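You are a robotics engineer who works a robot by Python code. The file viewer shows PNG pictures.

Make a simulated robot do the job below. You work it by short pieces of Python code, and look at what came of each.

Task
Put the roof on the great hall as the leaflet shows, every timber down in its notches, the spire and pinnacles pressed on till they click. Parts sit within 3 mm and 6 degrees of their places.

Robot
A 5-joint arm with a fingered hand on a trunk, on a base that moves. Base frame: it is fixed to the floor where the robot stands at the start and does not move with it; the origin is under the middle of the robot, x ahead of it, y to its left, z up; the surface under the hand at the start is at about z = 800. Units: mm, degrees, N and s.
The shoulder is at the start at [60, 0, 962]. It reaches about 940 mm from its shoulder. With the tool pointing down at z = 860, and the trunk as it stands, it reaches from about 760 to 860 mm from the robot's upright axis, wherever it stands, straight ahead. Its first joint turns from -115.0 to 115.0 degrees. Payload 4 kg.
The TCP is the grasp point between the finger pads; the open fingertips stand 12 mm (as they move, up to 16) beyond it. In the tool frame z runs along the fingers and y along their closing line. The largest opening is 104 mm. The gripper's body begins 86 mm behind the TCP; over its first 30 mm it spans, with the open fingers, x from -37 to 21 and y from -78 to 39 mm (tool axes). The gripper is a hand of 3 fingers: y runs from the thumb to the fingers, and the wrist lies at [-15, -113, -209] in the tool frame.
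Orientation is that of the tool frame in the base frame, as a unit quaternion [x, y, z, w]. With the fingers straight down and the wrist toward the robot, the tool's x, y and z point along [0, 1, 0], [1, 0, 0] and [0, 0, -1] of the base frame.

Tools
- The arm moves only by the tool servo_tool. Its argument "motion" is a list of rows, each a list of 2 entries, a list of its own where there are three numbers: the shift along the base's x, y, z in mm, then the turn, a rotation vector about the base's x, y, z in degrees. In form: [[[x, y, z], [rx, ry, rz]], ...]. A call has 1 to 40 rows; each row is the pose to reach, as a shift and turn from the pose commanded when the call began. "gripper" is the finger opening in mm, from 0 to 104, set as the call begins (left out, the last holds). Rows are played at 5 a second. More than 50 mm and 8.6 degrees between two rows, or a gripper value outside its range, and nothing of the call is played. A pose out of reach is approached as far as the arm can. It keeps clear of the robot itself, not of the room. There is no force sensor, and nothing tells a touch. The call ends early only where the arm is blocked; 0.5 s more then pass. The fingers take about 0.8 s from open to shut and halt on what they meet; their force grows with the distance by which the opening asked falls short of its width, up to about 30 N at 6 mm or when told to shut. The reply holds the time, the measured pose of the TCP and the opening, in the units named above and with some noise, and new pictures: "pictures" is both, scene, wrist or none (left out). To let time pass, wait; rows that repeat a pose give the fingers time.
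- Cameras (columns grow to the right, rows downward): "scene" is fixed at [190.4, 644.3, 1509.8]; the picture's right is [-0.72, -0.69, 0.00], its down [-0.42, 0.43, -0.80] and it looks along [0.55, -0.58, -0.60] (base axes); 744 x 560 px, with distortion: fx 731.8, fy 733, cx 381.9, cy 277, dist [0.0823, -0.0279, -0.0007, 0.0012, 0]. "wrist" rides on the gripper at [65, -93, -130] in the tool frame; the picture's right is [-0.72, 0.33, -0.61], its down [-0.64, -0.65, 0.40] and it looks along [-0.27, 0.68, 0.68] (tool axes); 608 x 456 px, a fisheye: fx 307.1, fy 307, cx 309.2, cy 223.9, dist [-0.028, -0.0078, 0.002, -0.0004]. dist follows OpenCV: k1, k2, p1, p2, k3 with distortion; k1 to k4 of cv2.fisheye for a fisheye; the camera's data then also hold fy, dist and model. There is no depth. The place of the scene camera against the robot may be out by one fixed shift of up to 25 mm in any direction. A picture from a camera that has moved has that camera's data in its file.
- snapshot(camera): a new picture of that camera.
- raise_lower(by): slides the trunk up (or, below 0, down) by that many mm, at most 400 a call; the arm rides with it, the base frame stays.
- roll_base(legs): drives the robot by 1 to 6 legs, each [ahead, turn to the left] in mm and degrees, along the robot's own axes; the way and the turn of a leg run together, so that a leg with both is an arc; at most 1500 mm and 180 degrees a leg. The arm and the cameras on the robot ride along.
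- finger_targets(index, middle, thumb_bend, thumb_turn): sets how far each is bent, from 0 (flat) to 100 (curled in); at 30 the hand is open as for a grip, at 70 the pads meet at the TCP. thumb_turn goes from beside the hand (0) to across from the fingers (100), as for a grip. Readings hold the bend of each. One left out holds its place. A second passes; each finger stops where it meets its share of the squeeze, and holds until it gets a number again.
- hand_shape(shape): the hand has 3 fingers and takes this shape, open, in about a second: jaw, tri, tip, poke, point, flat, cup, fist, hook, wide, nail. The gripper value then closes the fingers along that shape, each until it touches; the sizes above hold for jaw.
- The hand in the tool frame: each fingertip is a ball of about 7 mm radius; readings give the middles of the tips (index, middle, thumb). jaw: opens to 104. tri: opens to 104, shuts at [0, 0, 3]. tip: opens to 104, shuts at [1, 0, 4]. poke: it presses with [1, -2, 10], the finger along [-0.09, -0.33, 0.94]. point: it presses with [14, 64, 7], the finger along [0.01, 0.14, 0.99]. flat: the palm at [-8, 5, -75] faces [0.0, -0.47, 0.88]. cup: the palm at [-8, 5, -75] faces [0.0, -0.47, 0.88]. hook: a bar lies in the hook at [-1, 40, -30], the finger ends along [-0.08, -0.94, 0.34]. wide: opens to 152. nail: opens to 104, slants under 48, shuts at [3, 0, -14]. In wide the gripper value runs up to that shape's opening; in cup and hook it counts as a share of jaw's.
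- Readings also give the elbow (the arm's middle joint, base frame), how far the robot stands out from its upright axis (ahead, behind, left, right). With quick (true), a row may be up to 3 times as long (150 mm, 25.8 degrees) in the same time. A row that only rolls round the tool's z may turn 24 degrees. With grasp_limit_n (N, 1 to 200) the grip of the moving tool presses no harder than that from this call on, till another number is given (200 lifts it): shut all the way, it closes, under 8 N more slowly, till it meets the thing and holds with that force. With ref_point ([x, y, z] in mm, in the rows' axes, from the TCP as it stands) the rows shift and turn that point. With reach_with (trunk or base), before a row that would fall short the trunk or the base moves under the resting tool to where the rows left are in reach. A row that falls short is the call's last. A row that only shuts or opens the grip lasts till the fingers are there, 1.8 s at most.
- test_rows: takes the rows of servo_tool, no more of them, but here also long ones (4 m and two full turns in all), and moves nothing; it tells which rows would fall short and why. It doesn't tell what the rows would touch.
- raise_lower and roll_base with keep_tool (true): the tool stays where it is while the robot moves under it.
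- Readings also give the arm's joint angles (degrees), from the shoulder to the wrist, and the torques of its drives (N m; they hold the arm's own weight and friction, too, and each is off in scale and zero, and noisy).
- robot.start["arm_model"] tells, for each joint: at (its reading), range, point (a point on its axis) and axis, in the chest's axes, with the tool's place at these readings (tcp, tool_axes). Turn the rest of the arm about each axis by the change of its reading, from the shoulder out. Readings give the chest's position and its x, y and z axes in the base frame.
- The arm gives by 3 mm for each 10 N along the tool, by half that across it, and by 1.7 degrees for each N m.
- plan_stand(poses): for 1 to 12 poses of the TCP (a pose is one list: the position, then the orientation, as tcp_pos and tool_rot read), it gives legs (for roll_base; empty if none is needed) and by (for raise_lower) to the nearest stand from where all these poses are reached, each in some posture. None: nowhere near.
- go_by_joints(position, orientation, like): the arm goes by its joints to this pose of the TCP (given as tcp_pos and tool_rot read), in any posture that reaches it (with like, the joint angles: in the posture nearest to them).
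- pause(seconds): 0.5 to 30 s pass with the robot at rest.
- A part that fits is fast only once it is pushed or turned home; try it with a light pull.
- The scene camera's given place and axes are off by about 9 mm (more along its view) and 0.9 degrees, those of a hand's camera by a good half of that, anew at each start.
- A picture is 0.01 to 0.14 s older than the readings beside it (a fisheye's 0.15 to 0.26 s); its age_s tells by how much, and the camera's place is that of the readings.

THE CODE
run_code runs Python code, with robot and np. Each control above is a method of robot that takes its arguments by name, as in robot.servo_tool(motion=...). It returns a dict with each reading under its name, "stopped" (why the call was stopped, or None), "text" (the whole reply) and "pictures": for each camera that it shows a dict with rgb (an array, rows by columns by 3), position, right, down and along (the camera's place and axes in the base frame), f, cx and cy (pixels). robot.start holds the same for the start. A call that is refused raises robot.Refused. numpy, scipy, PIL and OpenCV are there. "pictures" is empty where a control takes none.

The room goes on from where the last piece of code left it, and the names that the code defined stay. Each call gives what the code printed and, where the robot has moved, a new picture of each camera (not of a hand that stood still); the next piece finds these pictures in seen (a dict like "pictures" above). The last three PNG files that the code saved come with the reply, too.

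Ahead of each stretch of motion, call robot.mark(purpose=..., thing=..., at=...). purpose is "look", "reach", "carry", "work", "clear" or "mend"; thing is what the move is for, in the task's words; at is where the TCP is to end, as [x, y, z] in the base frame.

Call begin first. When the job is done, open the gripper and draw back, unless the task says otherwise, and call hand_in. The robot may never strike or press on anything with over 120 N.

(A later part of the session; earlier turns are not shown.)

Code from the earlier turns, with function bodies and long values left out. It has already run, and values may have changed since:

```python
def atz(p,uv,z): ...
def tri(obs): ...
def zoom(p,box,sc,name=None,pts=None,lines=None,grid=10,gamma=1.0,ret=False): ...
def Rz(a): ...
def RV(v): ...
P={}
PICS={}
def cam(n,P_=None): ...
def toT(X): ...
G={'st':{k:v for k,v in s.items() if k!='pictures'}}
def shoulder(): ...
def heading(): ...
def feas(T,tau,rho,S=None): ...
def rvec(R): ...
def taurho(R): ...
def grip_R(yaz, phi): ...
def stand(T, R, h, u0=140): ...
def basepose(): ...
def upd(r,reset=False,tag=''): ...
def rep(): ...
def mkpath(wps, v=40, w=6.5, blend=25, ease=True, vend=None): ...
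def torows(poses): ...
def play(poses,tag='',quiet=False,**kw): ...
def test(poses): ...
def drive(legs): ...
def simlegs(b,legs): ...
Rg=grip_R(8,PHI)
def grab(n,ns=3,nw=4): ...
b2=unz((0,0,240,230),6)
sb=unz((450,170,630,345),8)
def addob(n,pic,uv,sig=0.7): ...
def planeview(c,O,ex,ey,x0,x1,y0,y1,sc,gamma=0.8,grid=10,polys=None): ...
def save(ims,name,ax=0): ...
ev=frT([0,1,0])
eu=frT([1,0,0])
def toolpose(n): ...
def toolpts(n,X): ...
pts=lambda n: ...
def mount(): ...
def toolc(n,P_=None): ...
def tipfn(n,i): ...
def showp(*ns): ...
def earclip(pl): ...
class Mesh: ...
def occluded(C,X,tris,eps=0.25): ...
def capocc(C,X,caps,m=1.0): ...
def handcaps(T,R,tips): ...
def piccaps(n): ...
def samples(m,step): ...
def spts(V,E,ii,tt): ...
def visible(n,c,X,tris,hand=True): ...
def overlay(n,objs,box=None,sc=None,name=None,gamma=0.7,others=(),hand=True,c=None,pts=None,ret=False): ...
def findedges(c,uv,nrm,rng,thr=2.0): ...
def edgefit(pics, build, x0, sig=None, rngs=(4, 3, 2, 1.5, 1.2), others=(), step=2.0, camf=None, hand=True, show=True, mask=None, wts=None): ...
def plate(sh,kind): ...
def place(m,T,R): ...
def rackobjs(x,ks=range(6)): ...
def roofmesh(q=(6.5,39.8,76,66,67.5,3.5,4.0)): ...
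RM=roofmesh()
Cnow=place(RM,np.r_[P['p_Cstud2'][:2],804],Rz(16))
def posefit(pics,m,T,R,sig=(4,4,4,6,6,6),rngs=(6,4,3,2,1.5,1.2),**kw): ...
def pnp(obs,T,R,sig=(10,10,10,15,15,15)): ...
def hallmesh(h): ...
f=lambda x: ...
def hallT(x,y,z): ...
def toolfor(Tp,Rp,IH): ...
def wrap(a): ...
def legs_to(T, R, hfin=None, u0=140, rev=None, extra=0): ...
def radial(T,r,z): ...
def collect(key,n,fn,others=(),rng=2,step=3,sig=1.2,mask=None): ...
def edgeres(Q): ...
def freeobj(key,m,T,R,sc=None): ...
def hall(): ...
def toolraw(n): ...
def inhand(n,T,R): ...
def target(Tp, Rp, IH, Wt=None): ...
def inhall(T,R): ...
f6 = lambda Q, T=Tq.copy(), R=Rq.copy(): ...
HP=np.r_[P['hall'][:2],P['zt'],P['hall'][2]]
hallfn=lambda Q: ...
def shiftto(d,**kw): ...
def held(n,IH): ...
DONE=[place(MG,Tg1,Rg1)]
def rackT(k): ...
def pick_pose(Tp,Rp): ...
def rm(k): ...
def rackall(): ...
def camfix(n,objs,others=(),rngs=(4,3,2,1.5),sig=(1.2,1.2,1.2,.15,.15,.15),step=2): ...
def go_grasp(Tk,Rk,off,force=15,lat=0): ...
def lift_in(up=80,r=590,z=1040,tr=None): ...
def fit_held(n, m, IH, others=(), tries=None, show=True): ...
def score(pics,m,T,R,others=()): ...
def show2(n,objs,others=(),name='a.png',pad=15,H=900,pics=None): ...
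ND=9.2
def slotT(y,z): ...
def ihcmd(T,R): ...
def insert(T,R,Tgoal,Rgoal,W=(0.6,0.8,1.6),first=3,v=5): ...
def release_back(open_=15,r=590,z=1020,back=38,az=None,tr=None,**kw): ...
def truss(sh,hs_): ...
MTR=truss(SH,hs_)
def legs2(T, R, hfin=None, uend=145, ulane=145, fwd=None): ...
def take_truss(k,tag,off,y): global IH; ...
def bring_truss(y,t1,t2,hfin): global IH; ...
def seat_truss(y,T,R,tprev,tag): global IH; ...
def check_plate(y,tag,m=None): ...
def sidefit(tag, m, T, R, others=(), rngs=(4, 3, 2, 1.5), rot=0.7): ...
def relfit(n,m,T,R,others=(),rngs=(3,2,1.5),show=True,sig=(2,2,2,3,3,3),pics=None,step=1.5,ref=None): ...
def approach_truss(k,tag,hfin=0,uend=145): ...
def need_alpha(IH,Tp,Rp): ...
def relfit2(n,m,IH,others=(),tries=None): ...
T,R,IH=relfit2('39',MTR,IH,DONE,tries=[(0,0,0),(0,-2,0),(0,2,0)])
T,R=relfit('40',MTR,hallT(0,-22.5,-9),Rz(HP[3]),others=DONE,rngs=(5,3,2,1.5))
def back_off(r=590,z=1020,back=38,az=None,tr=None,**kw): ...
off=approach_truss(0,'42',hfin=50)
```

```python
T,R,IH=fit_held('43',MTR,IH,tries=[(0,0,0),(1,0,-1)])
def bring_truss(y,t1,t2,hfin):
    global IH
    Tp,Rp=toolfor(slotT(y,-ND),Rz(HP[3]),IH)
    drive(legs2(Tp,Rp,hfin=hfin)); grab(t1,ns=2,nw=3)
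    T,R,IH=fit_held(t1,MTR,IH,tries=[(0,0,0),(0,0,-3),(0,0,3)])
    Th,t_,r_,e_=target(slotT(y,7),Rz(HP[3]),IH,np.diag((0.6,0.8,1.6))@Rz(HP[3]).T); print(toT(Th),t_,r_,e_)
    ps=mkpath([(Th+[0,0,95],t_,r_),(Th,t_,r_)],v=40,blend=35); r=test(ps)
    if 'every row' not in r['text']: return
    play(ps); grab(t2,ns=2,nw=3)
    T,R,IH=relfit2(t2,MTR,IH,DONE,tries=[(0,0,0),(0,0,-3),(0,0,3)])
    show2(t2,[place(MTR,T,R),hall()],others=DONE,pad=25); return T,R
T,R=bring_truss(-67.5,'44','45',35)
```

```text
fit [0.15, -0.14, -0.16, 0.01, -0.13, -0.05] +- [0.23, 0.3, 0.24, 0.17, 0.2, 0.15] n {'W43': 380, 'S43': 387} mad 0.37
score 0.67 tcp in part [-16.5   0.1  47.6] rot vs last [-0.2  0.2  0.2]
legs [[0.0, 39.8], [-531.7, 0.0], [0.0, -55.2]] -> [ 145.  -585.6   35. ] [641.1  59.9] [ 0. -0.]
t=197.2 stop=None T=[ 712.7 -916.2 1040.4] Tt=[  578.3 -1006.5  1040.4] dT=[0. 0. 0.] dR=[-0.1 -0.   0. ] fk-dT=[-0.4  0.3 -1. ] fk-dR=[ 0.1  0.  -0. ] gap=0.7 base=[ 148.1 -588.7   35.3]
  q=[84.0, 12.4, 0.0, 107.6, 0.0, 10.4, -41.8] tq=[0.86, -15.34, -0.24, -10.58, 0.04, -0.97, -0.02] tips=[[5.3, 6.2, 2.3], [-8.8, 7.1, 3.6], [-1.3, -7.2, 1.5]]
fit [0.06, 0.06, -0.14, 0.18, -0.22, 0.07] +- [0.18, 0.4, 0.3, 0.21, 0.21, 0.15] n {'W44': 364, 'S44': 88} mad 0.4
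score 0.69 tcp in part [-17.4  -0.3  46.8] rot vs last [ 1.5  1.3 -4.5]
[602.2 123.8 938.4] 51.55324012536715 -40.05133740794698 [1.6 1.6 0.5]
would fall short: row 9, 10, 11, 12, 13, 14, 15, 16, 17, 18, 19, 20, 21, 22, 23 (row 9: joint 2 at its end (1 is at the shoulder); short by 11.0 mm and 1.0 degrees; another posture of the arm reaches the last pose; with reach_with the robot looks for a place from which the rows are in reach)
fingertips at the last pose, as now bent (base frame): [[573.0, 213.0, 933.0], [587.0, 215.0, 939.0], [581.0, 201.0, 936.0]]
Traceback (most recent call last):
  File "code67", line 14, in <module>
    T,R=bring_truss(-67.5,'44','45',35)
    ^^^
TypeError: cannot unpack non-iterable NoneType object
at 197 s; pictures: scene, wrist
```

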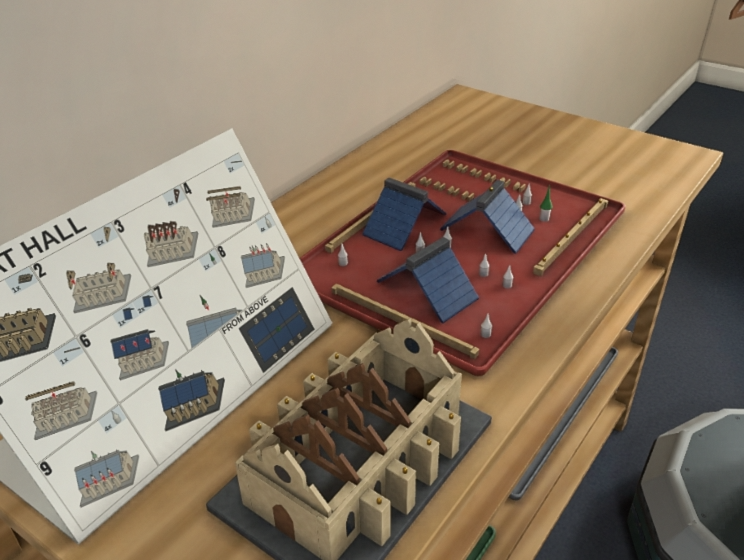

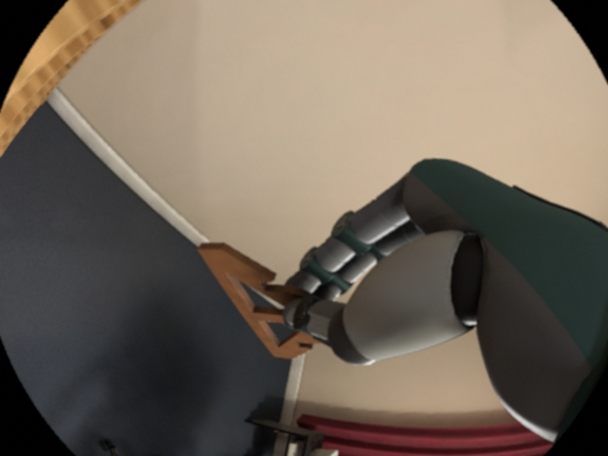

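```python
def arcpts(Te,t,r,n=8,T0_=None):
    S=shoulder(); T0_=G['T'] if T0_ is None else T0_; t0,r0,_=taurho(G['R']); a=T0_[:2]-S[:2]; b=np.array(Te[:2])-S[:2]
    a0,a1=np.arctan2(a[1],a[0]),np.arctan2(b[1],b[0]); a1=a0+np.radians(wrap(np.degrees(a1-a0))); out=[]
    for k in range(1,n+1):
        f=k/n; an=a0+(a1-a0)*f; rr=np.linalg.norm(a)+(np.linalg.norm(b)-np.linalg.norm(a))*f**2
        out.append((np.r_[S[:2]+rr*np.array([np.cos(an),np.sin(an)]),T0_[2]+(Te[2]-T0_[2])*f],t0+(t-t0)*f,r0+(r-r0)*f))
    return out
drive([[0,22]]); grab('45',ns=2,nw=3)
T,R,IH=fit_held('45',MTR,IH,tries=[(0,0,0),(0,0,-3),(0,0,3)])
Th,t_,r_,e_=target(slotT(-67.5,7),Rz(HP[3]),IH,np.diag((0.6,0.8,1.6))@Rz(HP[3]).T); print(toT(Th),t_,r_,e_)
ps=mkpath(arcpts(Th+[0,0,95],t_,r_)+[(Th,t_,r_)],v=45,w=7,blend=35); r=test(ps)
if 'every row' in r['text']:
    play(ps); grab('46',ns=2,nw=3)
    T,R,IH=relfit2('46',MTR,IH,DONE,tries=[(0,0,0),(0,0,-3),(0,0,3),(0,0,6)])
    show2('46',[place(MTR,T,R),hall()],others=DONE,pad=25)
```

```text
t=198.9 stop=None T=[ 809.2 -709.1 1038.4] Tt=[ 702.6 -814.8 1038.4] dT=[0. 0. 0.] dR=[ 0.  -0.3 -0. ] fk-dT=[-0.2  0.3  0.2] fk-dR=[-0.   0.3  0. ] gap=0.0 base=[ 148.1 -588.6   57.3]
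  q=[84.0, 12.4, 0.0, 107.7, 0.0, 10.4, -41.9] tq=[0.23, -15.94, -0.31, -10.41, 0.03, -0.93, 0.06] tips=[[5.5, 5.7, 2.9], [-11.1, 5.3, 3.9], [1.1, -7.4, 2.2]]
fit [0.36, -0.26, -0.35, -0.15, -0.51, -0.15] +- [0.22, 0.23, 0.21, 0.16, 0.22, 0.14] n {'W45': 374, 'S45': 322} mad 0.3
score 0.7 tcp in part [-16.9  -0.3  47.4] rot vs last [-0.3 -1.2  7.1]
[599.7 127.4 937.9] 46.17564225132059 -48.72265532250124 [-2.3 -2.1 -0.6]
every row is in reach
fingertips at the last pose, as now bent (base frame): [[572.0, 215.0, 933.0], [585.0, 219.0, 941.0], [577.0, 203.0, 937.0]]
t=204.6 stop=None T=[576.1 207.8 938.7] Tt=[599.4 125.6 938.7] dT=[-0.1 -1.8  0.8] dR=[-0.  -0.  -0.2] fk-dT=[ 0.4  0.8 -0.6] fk-dR=[0.1 0.  0.1] gap=0.3 base=[ 148.  -588.4   57.2]
  q=[-1.7, 53.2, 0.0, 57.2, 0.0, 23.4, -48.7] tq=[0.31, -27.03, -0.36, -10.96, 0.0, -0.77, 0.04] tips=[[6.4, 6.0, 2.9], [-11.1, 5.3, 3.9], [-0.1, -6.9, 2.2]]
fit [0.02, -0.0, -0.03, -0.03, -0.02, 0.0] +- [0.09, 0.08, 0.07, 0.2, 0.11, 0.07] n {'W46': 370, 'S46': 434} mad 0.3
score 0.62 tcp in part [-16.2   0.1  47.2] rot vs last [ 0.2  0.2 -2.1]
cam err [ 0.8 -0.2  0.1] in hall [ -0.8 -70.6   8. ] [-3.4 -2.   0.9]
at 205 s; pictures: scene, wrist, a.png
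```

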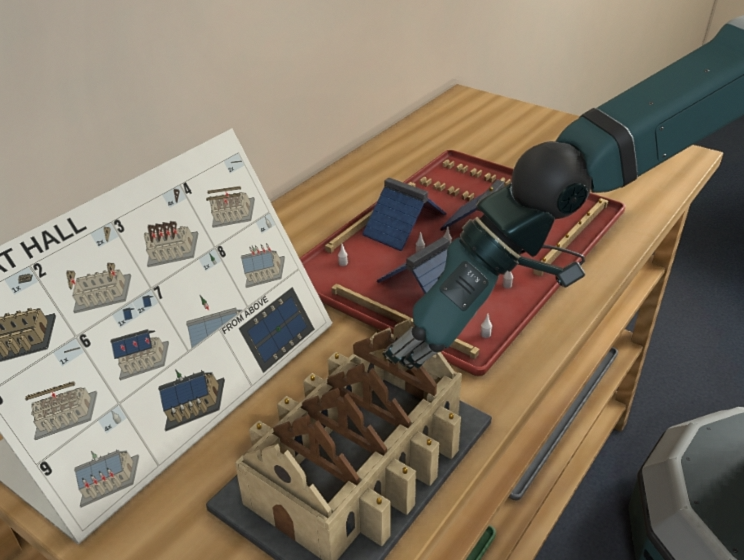

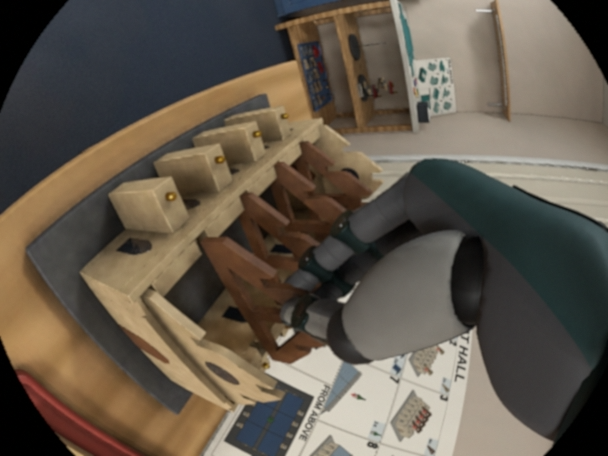

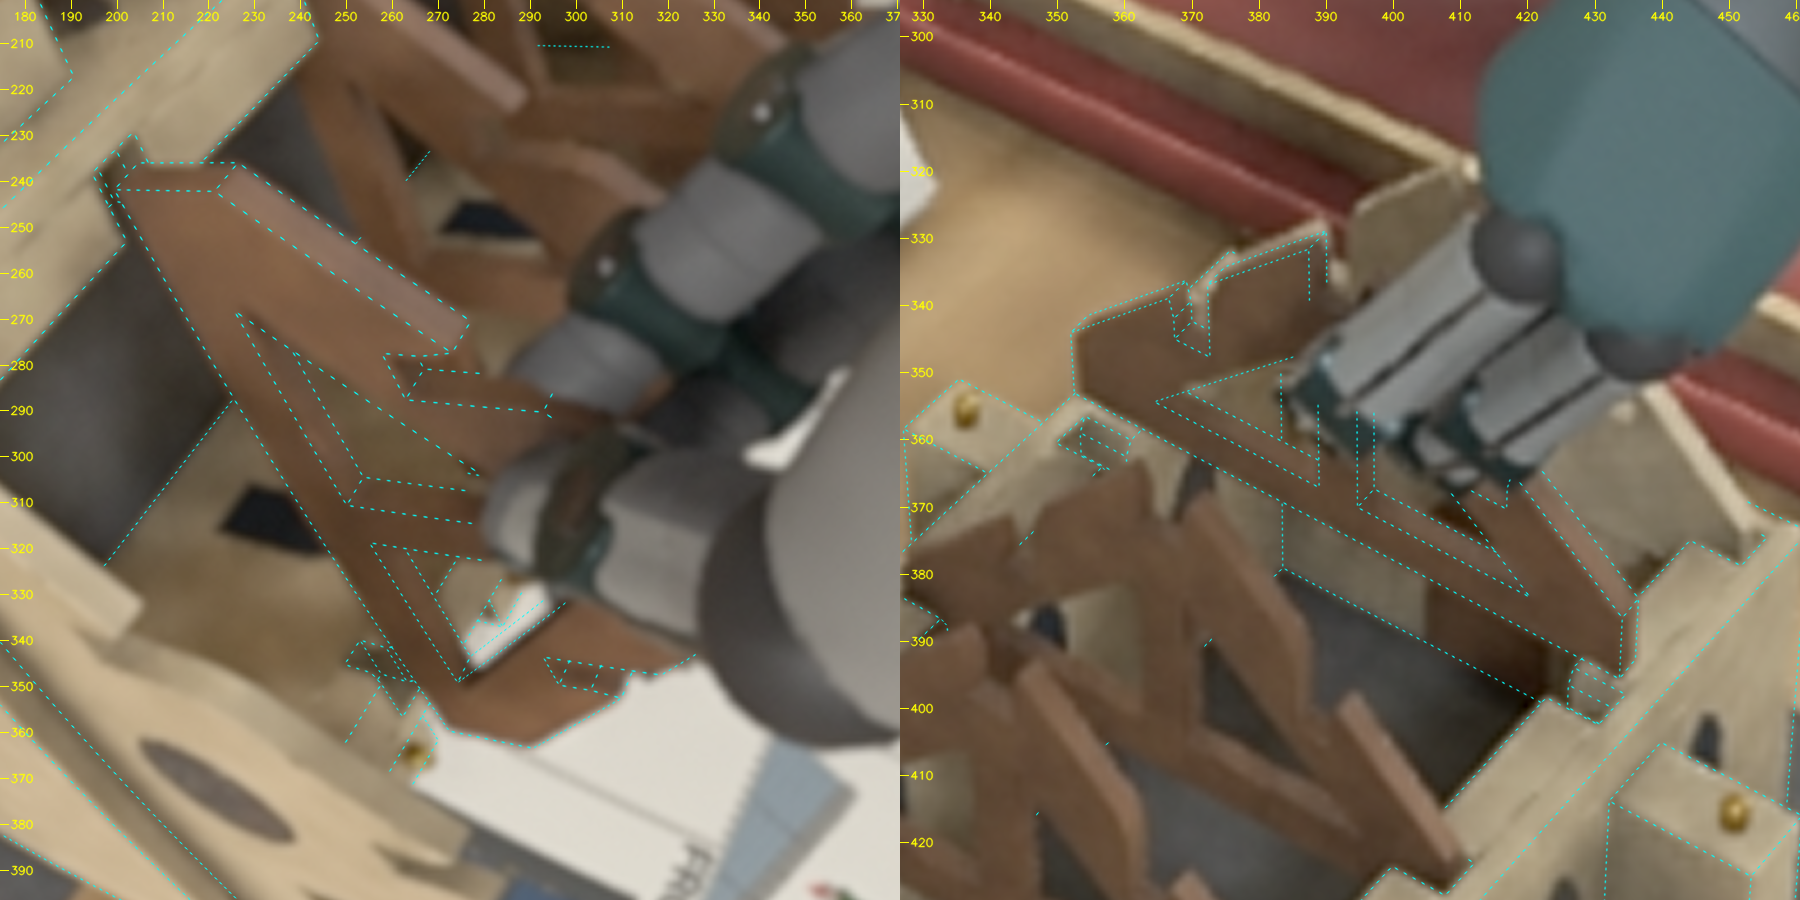

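```python
ih=ihcmd(T,R); Rgo=Rz(HP[3])@RV([0,-2.0,0]); Wt=np.diag((0.6,0.8,1.6))@Rz(HP[3]).T
wps=[]
for x,z in[(1.2,5),(1.2,0.6),(-1.0,0.3),(-0.7,-4),(-0.3,-8.2)]:
    Tc,t,r,e=target(hallT(x,-67.5,z),Rgo,ih,Wt); wps.append((Tc,feas(Tc,t,r)))
print(e)
play([wps[0],wps[1],wps[1],wps[2],wps[2],wps[3],wps[4]]); grab('47',ns=2,nw=3)
T,R,IH=relfit2('47',MTR,IH,DONE,tries=[(0,0,0),(0,-3,0),(0,3,0)])
print('feet',[inhall(T+R@[x,0,0],R)[0] for x in(-56,56)])
show2('47',[place(MTR,T,R),hall()],others=DONE,pad=25)
```

```text
[-0.5 -0.5 -0.2]
t=206.4 stop=None T=[576.7 210.  922.1] Tt=[600.3 127.7 922.1] dT=[ 0.6 -0.8  0.4] dR=[ 0.1  0.  -0.2] fk-dT=[-0.   0.4 -0.7] fk-dR=[-0.2  0.1  0.1] gap=0.3 base=[ 148.2 -588.7   57.2]
  q=[-1.7, 53.3, 0.0, 60.9, 0.0, 17.0, -47.2] tq=[-0.21, -25.85, -0.28, -9.46, 0.03, -0.5, 0.05] tips=[[6.4, 6.0, 2.9], [-11.1, 5.3, 3.9], [-0.1, -6.9, 2.2]]
fit [0.07, -0.01, 0.02, -0.11, -0.0, 0.03] +- [0.1, 0.1, 0.09, 0.25, 0.14, 0.09] n {'W47': 336, 'S47': 372} mad 0.36
score 0.58 tcp in part [-16.3   0.1  46.5] rot vs last [ 0.8  0.1 -1.3]
cam err [-0.3 -0.2  0.3] in hall [ -0.1 -67.   -6.8] [-2.1 -2.5  0.5]
feet [array([-56.1, -67.5,  -9.3]), array([ 55.8, -66.4,  -4.4])]
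at 206 s; pictures: scene, wrist, a.png
```

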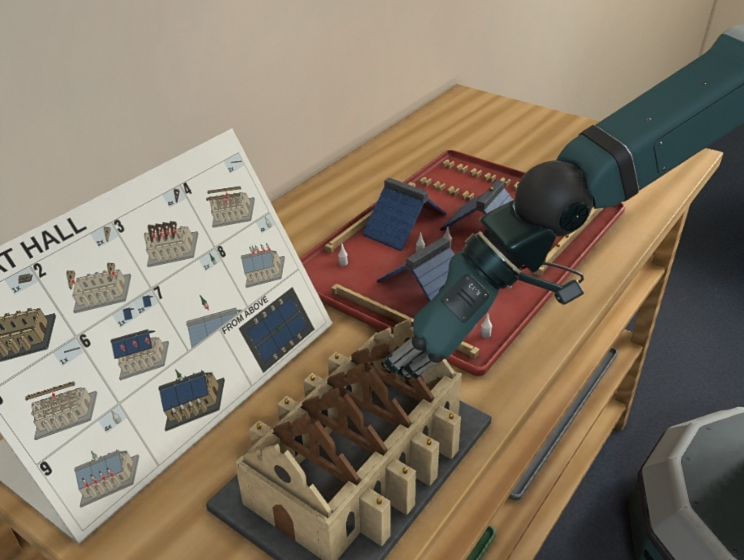

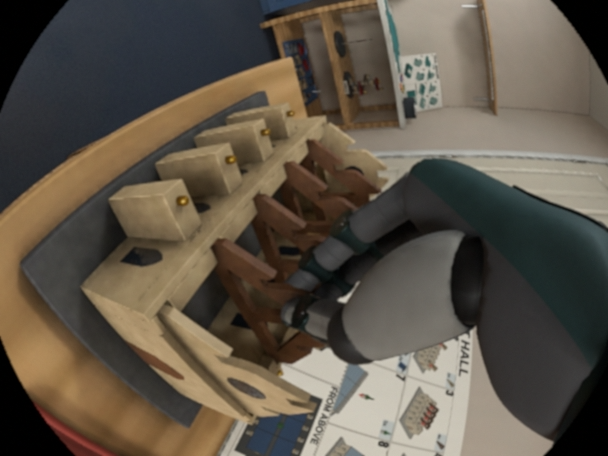

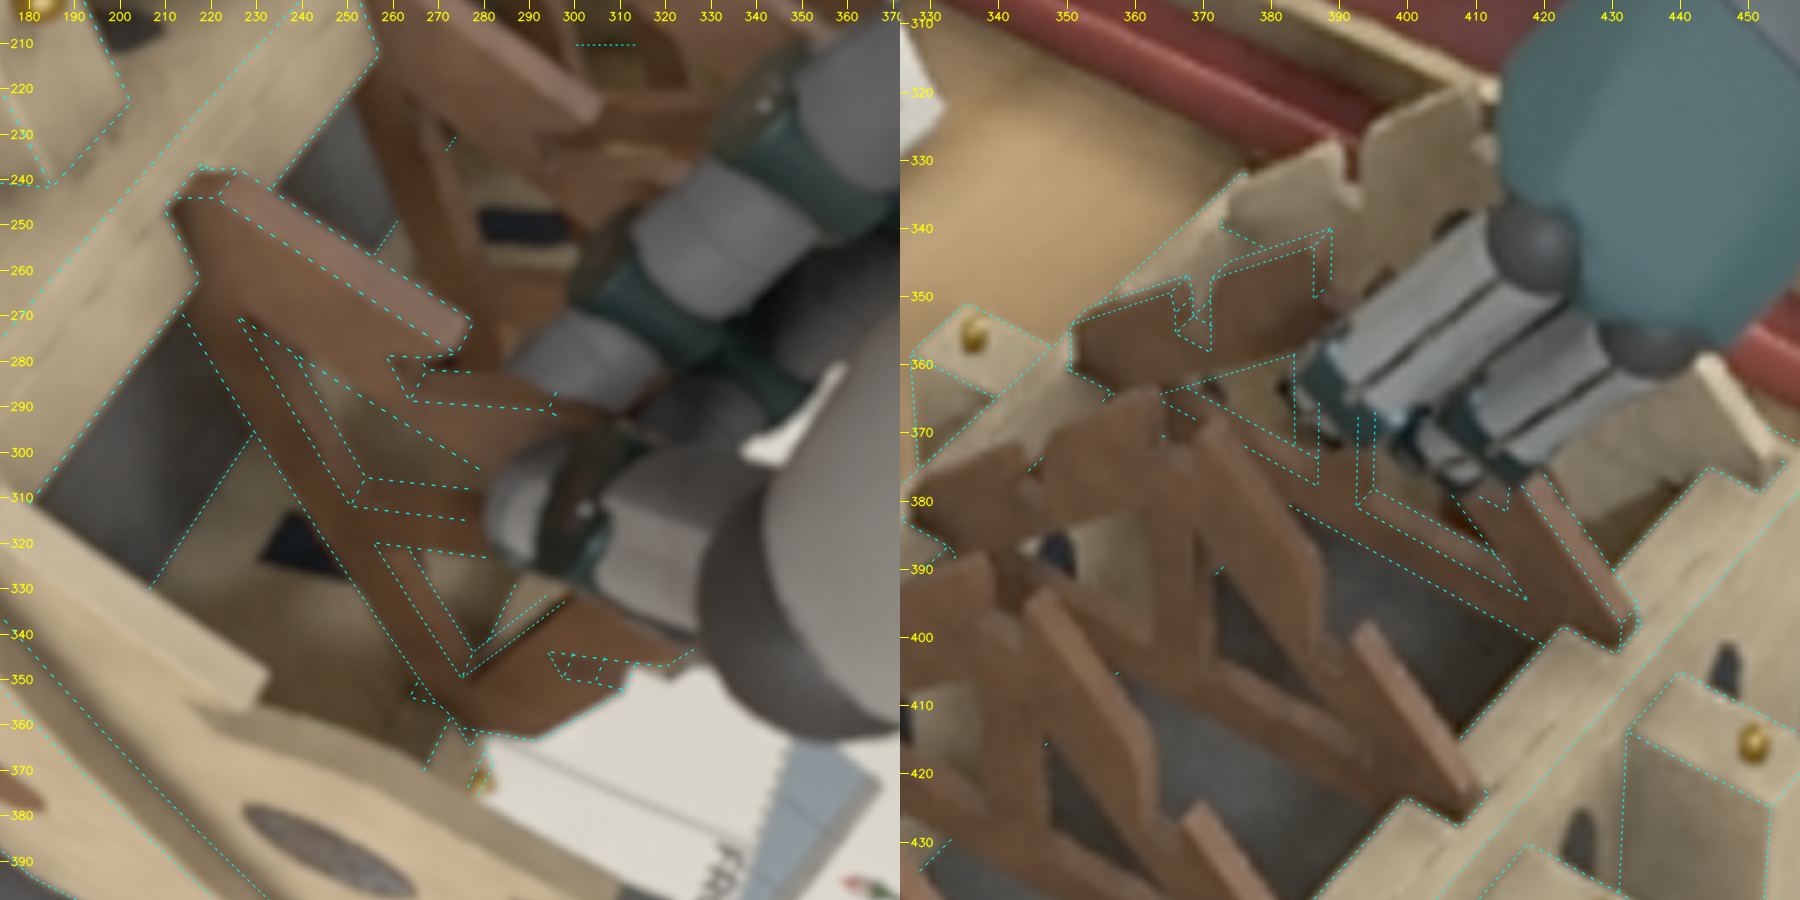

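```python
def bar(q,studs=False):
    w,h,Li,we,he,Lo=q; m=Mesh().box(-w/2,w/2,-Li,Li,0,h)
    for sg in(1,-1): m.box(-we/2,we/2,sg*Li,sg*Lo,0,he)
    return m.done()
ZT=806.0
RB=place(RM,np.r_[(P['p_Bt1']+P['p_Bt2']+P['p_Bt3']+P['p_Bt4'])[:2]/4,804],Rz(97.5)); RA=place(RM,[739,-18,804],Rz(-2.5))
print(toT(P['p_purl end1']),toT(P['p_purl end2']))
c=(P['p_purl end1']+P['p_purl end2'])/2
f=lambda x:[place(bar(x[4:]),x[:3],Rz(x[3]))]
xp1=edgefit(['S0','W0','W1'],f,np.r_[c[:2],ZT,98.3,6,10,116,11,10,122],sig=[2,2,1,1,2,2,2,2,2,2],rngs=(3,2,1.5,1.2),step=1.5)
e=atz(cam('W2'),[b2(745,128),b2(1330,1130)],816); print(toT(e)); c=e.mean(0)
xp2=edgefit(['S0','W2','W11','W12','W18','W24'],f,np.r_[c[:2],ZT,8.3,xp1[4:]],sig=[2,2,1,1,2,2,2,2,2,2],rngs=(4,3,2,1.5,1.2),step=1.5,others=[RB])
e=atz(cam('S0'),[sb(712,768),sb(1232,238)],818); print(toT(e)); c=e.mean(0)
xrd=edgefit(['S0','W2','W11','W13','W19','W25','W31','W43'],f,np.r_[c[:2],ZT,8,9,12,116,15,12,123],sig=[2,2,1,1,2,2,2,2,2,2],rngs=(4,3,2,1.5,1.2),step=1.5,others=[Cnow])
print(toT(xp1[:3]),toT(xp2[:3]),toT(xrd[:3]))
save([overlay('W18',f(xp2),box=(110,130,210,240),sc=8,ret=True,others=[RB]),overlay('S0',f(xp1),box=(430,320,480,375),sc=16,ret=True)],'a.png',1)
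save([overlay('W13',f(xrd),box=(20,300,200,440),sc=6,ret=True),overlay('S0',f(xrd),box=(525,185,615,290),sc=8,ret=True)],'b.png',1)
```

```text
[597.5 -37.3 816.7] [835.1 -35.6 817.1]
fit [714.66, 63.01, 806.66, 98.22, 6.68, 12.85, 115.77, 12.2, 9.92, 123.09] +- [0.23, 0.09, 0.21, 0.04, 0.12, 0.22, 0.26, 0.41, 0.41, 0.26] n {'S0': 578, 'W0': 564, 'W1': 473} mad 0.19
[[ 910.7 -111.6  816. ]
 [ 911.9 -352.9  816. ]]
fit [933.56, -102.85, 808.37, 8.26, 6.39, 12.89, 114.57, 12.42, 9.74, 122.06] +- [0.15, 0.15, 0.19, 0.03, 0.07, 0.1, 0.17, 0.19, 0.16, 0.18] n {'S0': 315, 'W2': 366, 'W11': 326, 'W12': 149, 'W18': 172, 'W24': 150} mad 0.23
[[ 611.8 -256.   818. ]
 [ 607.7 -493.9  818. ]]
fit [654.57, -284.58, 808.16, 7.34, 8.67, 13.75, 116.63, 14.11, 13.39, 122.68] +- [0.04, 0.23, 0.4, 0.02, 0.05, 0.43, 0.21, 0.19, 0.5, 0.24] n {'S0': 572, 'W2': 187, 'W11': 523, 'W13': 377, 'W19': 400, 'W25': 565, 'W31': 565, 'W43': 525} mad 0.34
[716.5 -37.1 806.7] [ 910.2 -231.8  808.4] [ 608.6 -372.9  808.2]
at 206 s; pictures: a.png, b.png
```

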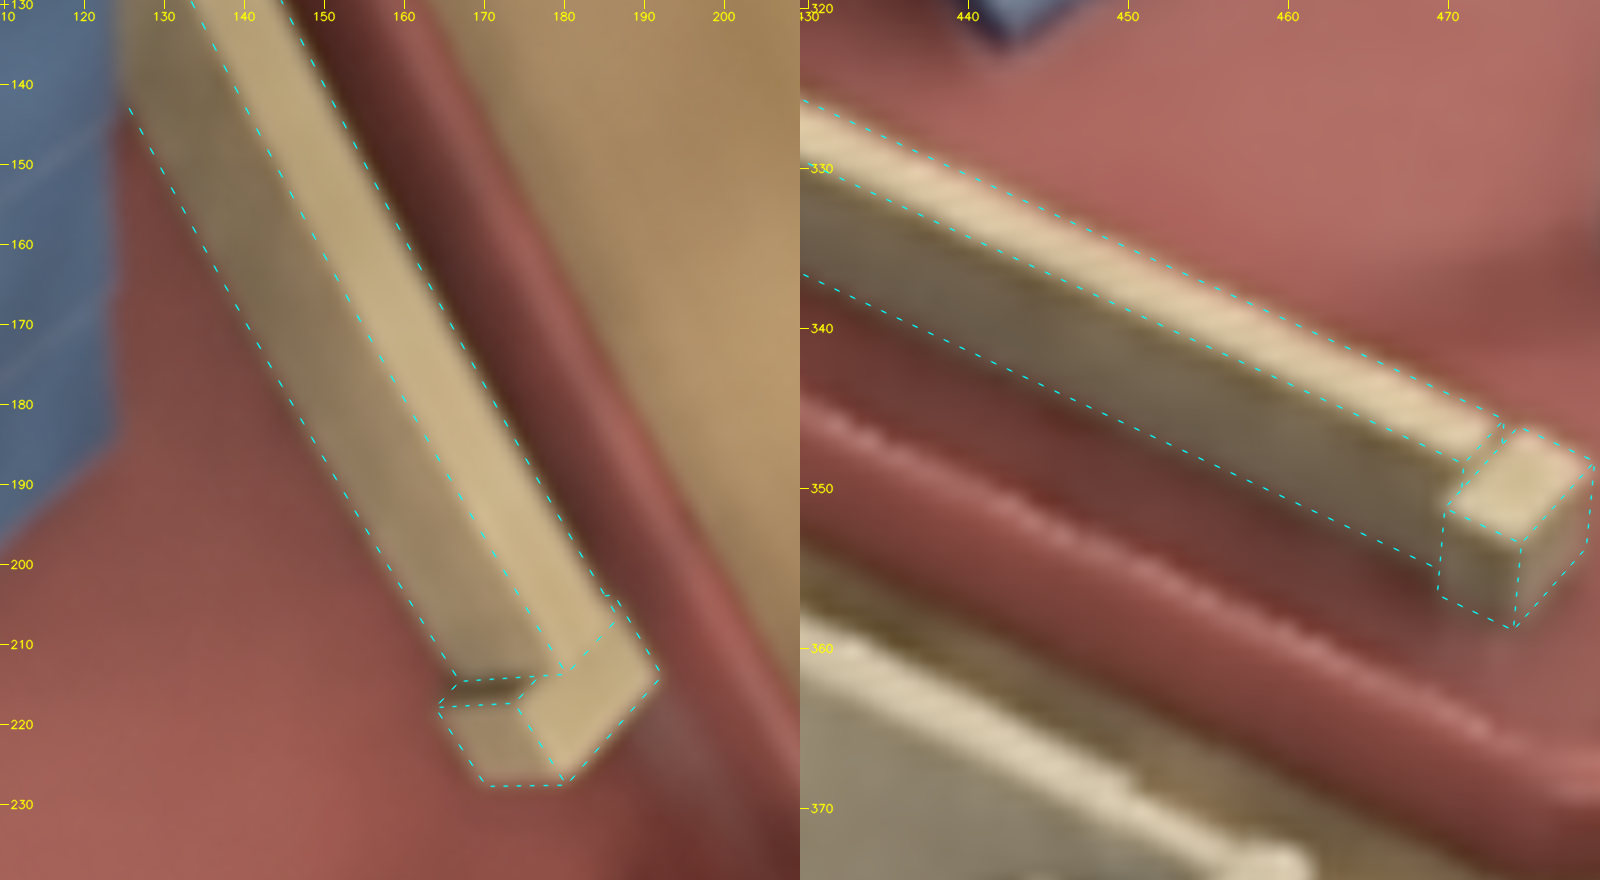

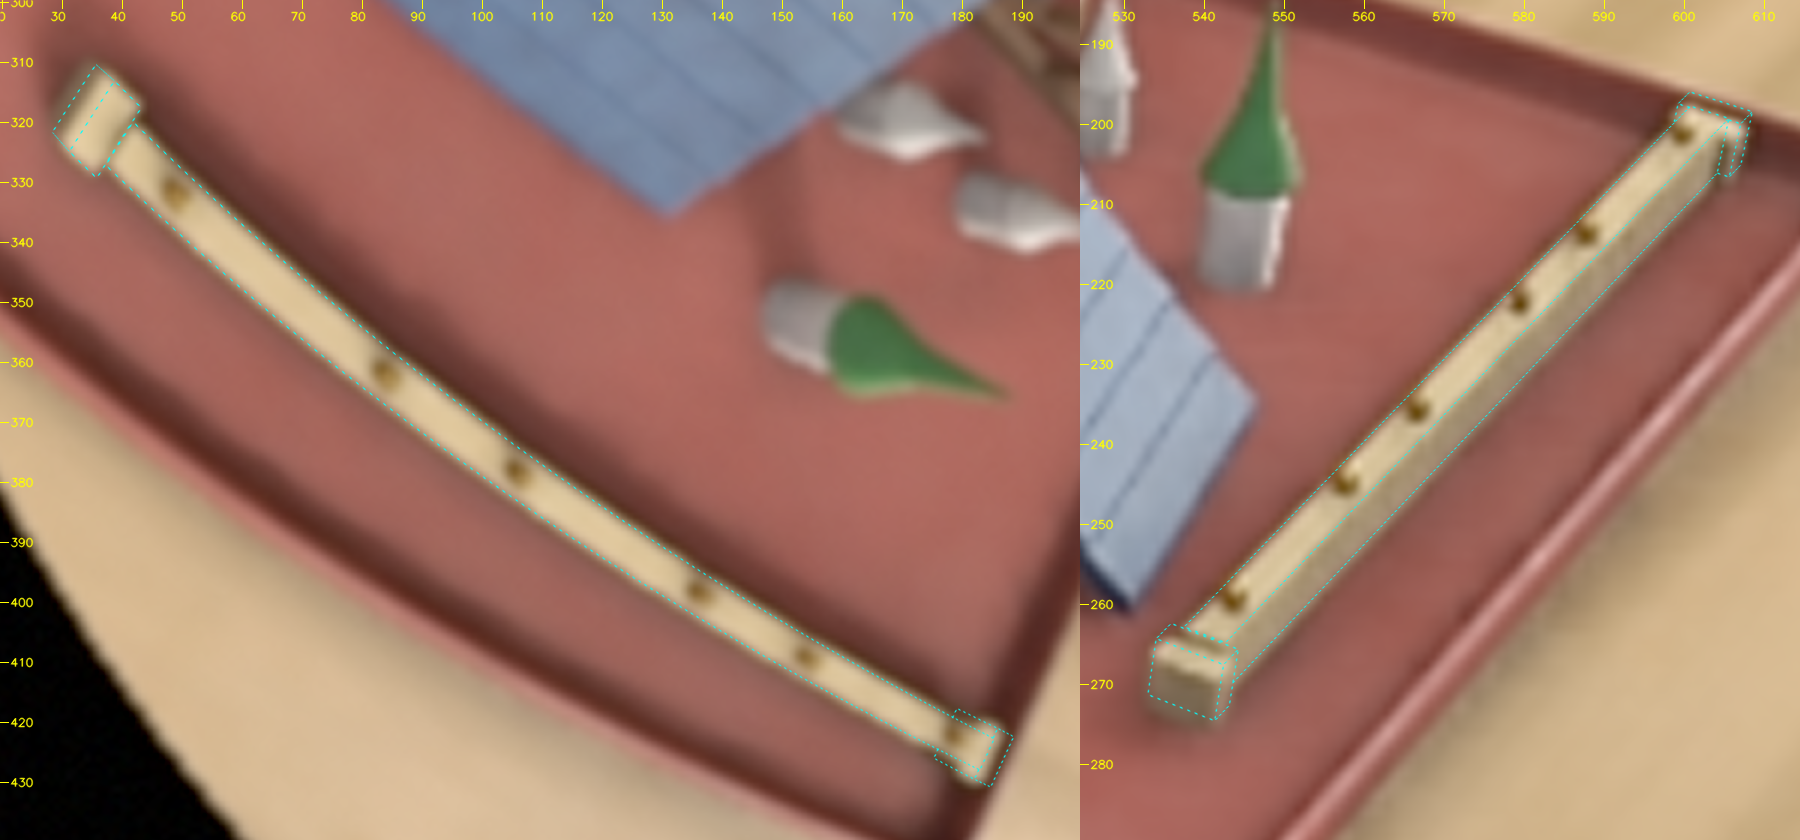

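```python
X,e=tri([(cam('W7'),(225,101)),(cam('W8'),(187.5,86.5)),(cam('W10'),(256,131)),(cam('W15'),(289,57.5))]); print('left front corner',toT(X),e)
def orthoT(c,u0,u1,v0,v1,z,sc,grid=200,gamma=0.6):
    return planeview(c,[0,0,z],-ev,eu,-v1,-v0,u0,u1,sc,gamma=gamma,grid=grid)
save([orthoT(cam(n),-600,1400,200,2800,0,0.36) for n in('W10','W15')],'a.png',1)
zoom(PICS['W10'],(100,0,420,240),4,'b.png',gamma=0.7)
print('wall foot',toT(atz(cam('W10'),[(272,163),(287,139)],0)),toT(atz(cam('W8'),[(237,166),(265,128)],0)))
print(tri([(cam('W10'),(287,139)),(cam('W8'),(265,128)),(cam('W7'),(262,114))]))
print('table far',toT(atz(cam('W1'),[(57,108)],803)))
```

```text
left front corner [498.4 457.3 804.5] [array([ 0. , -0.6]), array([-0. ,  0.6]), array([0.9, 0.7]), array([-1. , -0.5])]
wall foot [[1124.8 1611.2    0. ]
 [1086.9 1901.5    0. ]] [[1099.7 1478.     0. ]
 [1070.8 1913.     0. ]]
(array([ 701.1, 1576. ,  262.3]), [array([ 0.4, -0.3]), array([-1. ,  0.3]), array([0.4, 0. ])])
table far [[799.9 457.9 803. ]]
at 206 s; pictures: a.png, b.png
```

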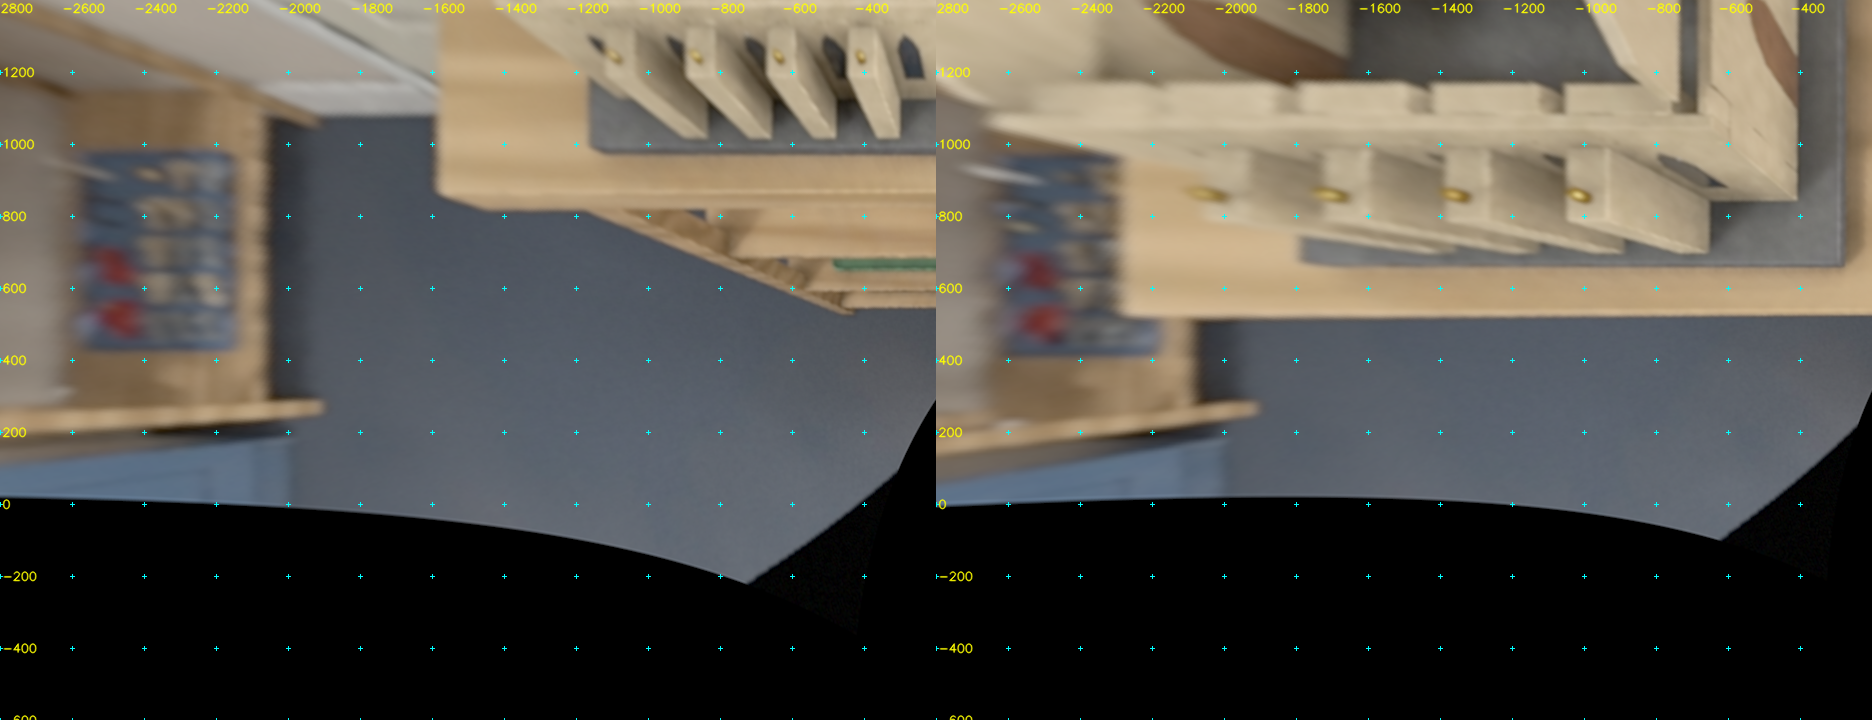

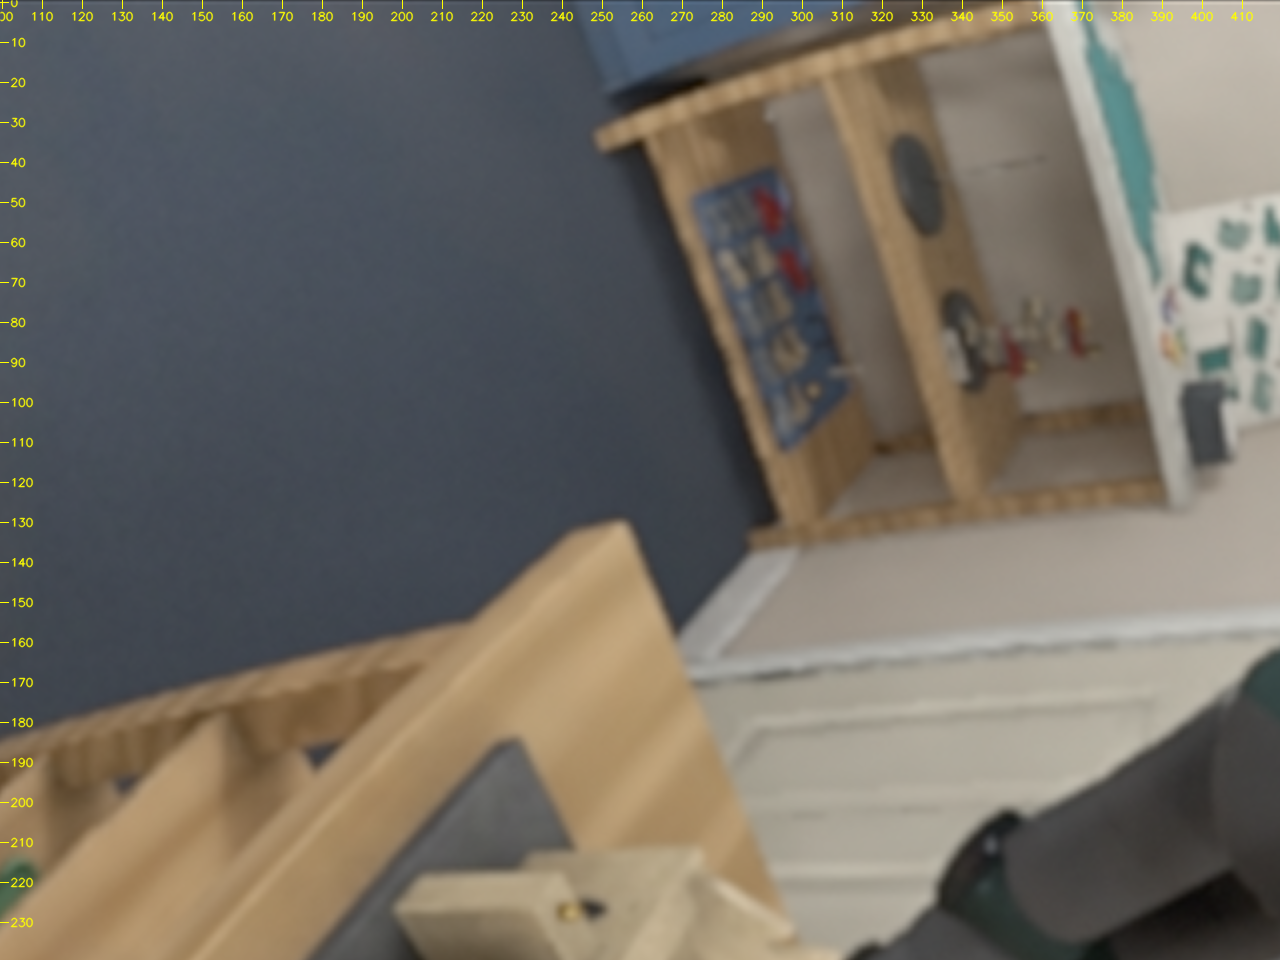

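```python
def traymesh(q):
    u0,u1,v0,v1,h,t,sl=q; m=Mesh()
    for ins,z in((0,h-1),(t,h-.5),(t+sl,0)):
        a,b,c,d=u0+ins,u1-ins,v0+ins,v1-ins
        m.line([(a,c+20,z),(a,d-20,z)]);m.line([(b,c+20,z),(b,d-20,z)]);m.line([(a+20,c,z),(b-20,c,z)]);m.line([(a+20,d,z),(b-20,d,z)])
    m.box(u0,u0+t,v0,v1,0,h-1.5,edges=False);m.box(u1-t,u1,v0,v1,0,h-1.5,edges=False);m.box(u0,u1,v0,v0+t,0,h-1.5,edges=False);m.box(u0,u1,v1-t,v1,0,h-1.5,edges=False)
    return m.done()
for n in('W18','W24','W12','W2','W14'):
    pass
for z in(806,812,818): print(z,toT(atz(cam('W18'),[(196,178),(202,178),(206,178),(213,178)],z))[:,0],toT(atz(cam('W14'),[(181,120),(185,120)],z))[:,0])
save([planeview(cam(n),[0,0,z],-ev,eu,100,380,870,960,5,grid=10) for n,z in(('W18',807),('W18',820),('W17',820))],'a.png')
save([planeview(cam(n),[0,0,z],eu,ev,580,860,-70,10,5,grid=10) for n,z in(('W1',807),('W1',820),('W0',820))],'b.png')
f=lambda x:[place(roofmesh(x[4:]),x[:3],Rz(x[3]))]
xb=edgefit(['S0','W2','W11','W13','W19','W25','W31','W43'],f,np.r_[(P['p_Bt1']+P['p_Bt2']+P['p_Bt3']+P['p_Bt4'])[:2]/4,805,97.5,6.5,39.8,75,65,67.5,3.5,4.0],sig=[2,2,.3,2,1,1,2,2,2,1,1],rngs=(4,3,2,1.5),step=2); print(toT(xb[:3]))
save([overlay('W13',f(xb),box=(110,90,240,230),sc=6,ret=True),overlay('S0',f(xb),box=(355,170,455,254),sc=10,ret=True)],'c.png',1)
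```

```text
806 [943.1 947.8 951.  956.8] [933.9 941.8]
812 [938.  942.5 945.6 951.2] [928.2 936. ]
818 [933.  937.3 940.3 945.6] [922.6 930.2]
fit [880.13, -126.39, 804.82, 98.01, 6.1, 41.36, 75.49, 61.86, 68.4, 2.18, 0.18] +- [0.15, 0.05, 0.28, 0.05, 0.05, 0.07, 0.33, 0.33, 0.08, 0.33, 0.09] n {'S0': 480, 'W2': 496, 'W11': 320, 'W13': 491, 'W19': 494, 'W25': 466, 'W31': 481, 'W43': 466} mad 0.52
[ 854.  -247.6  804.8]
at 206 s; pictures: a.png, b.png, c.png
```

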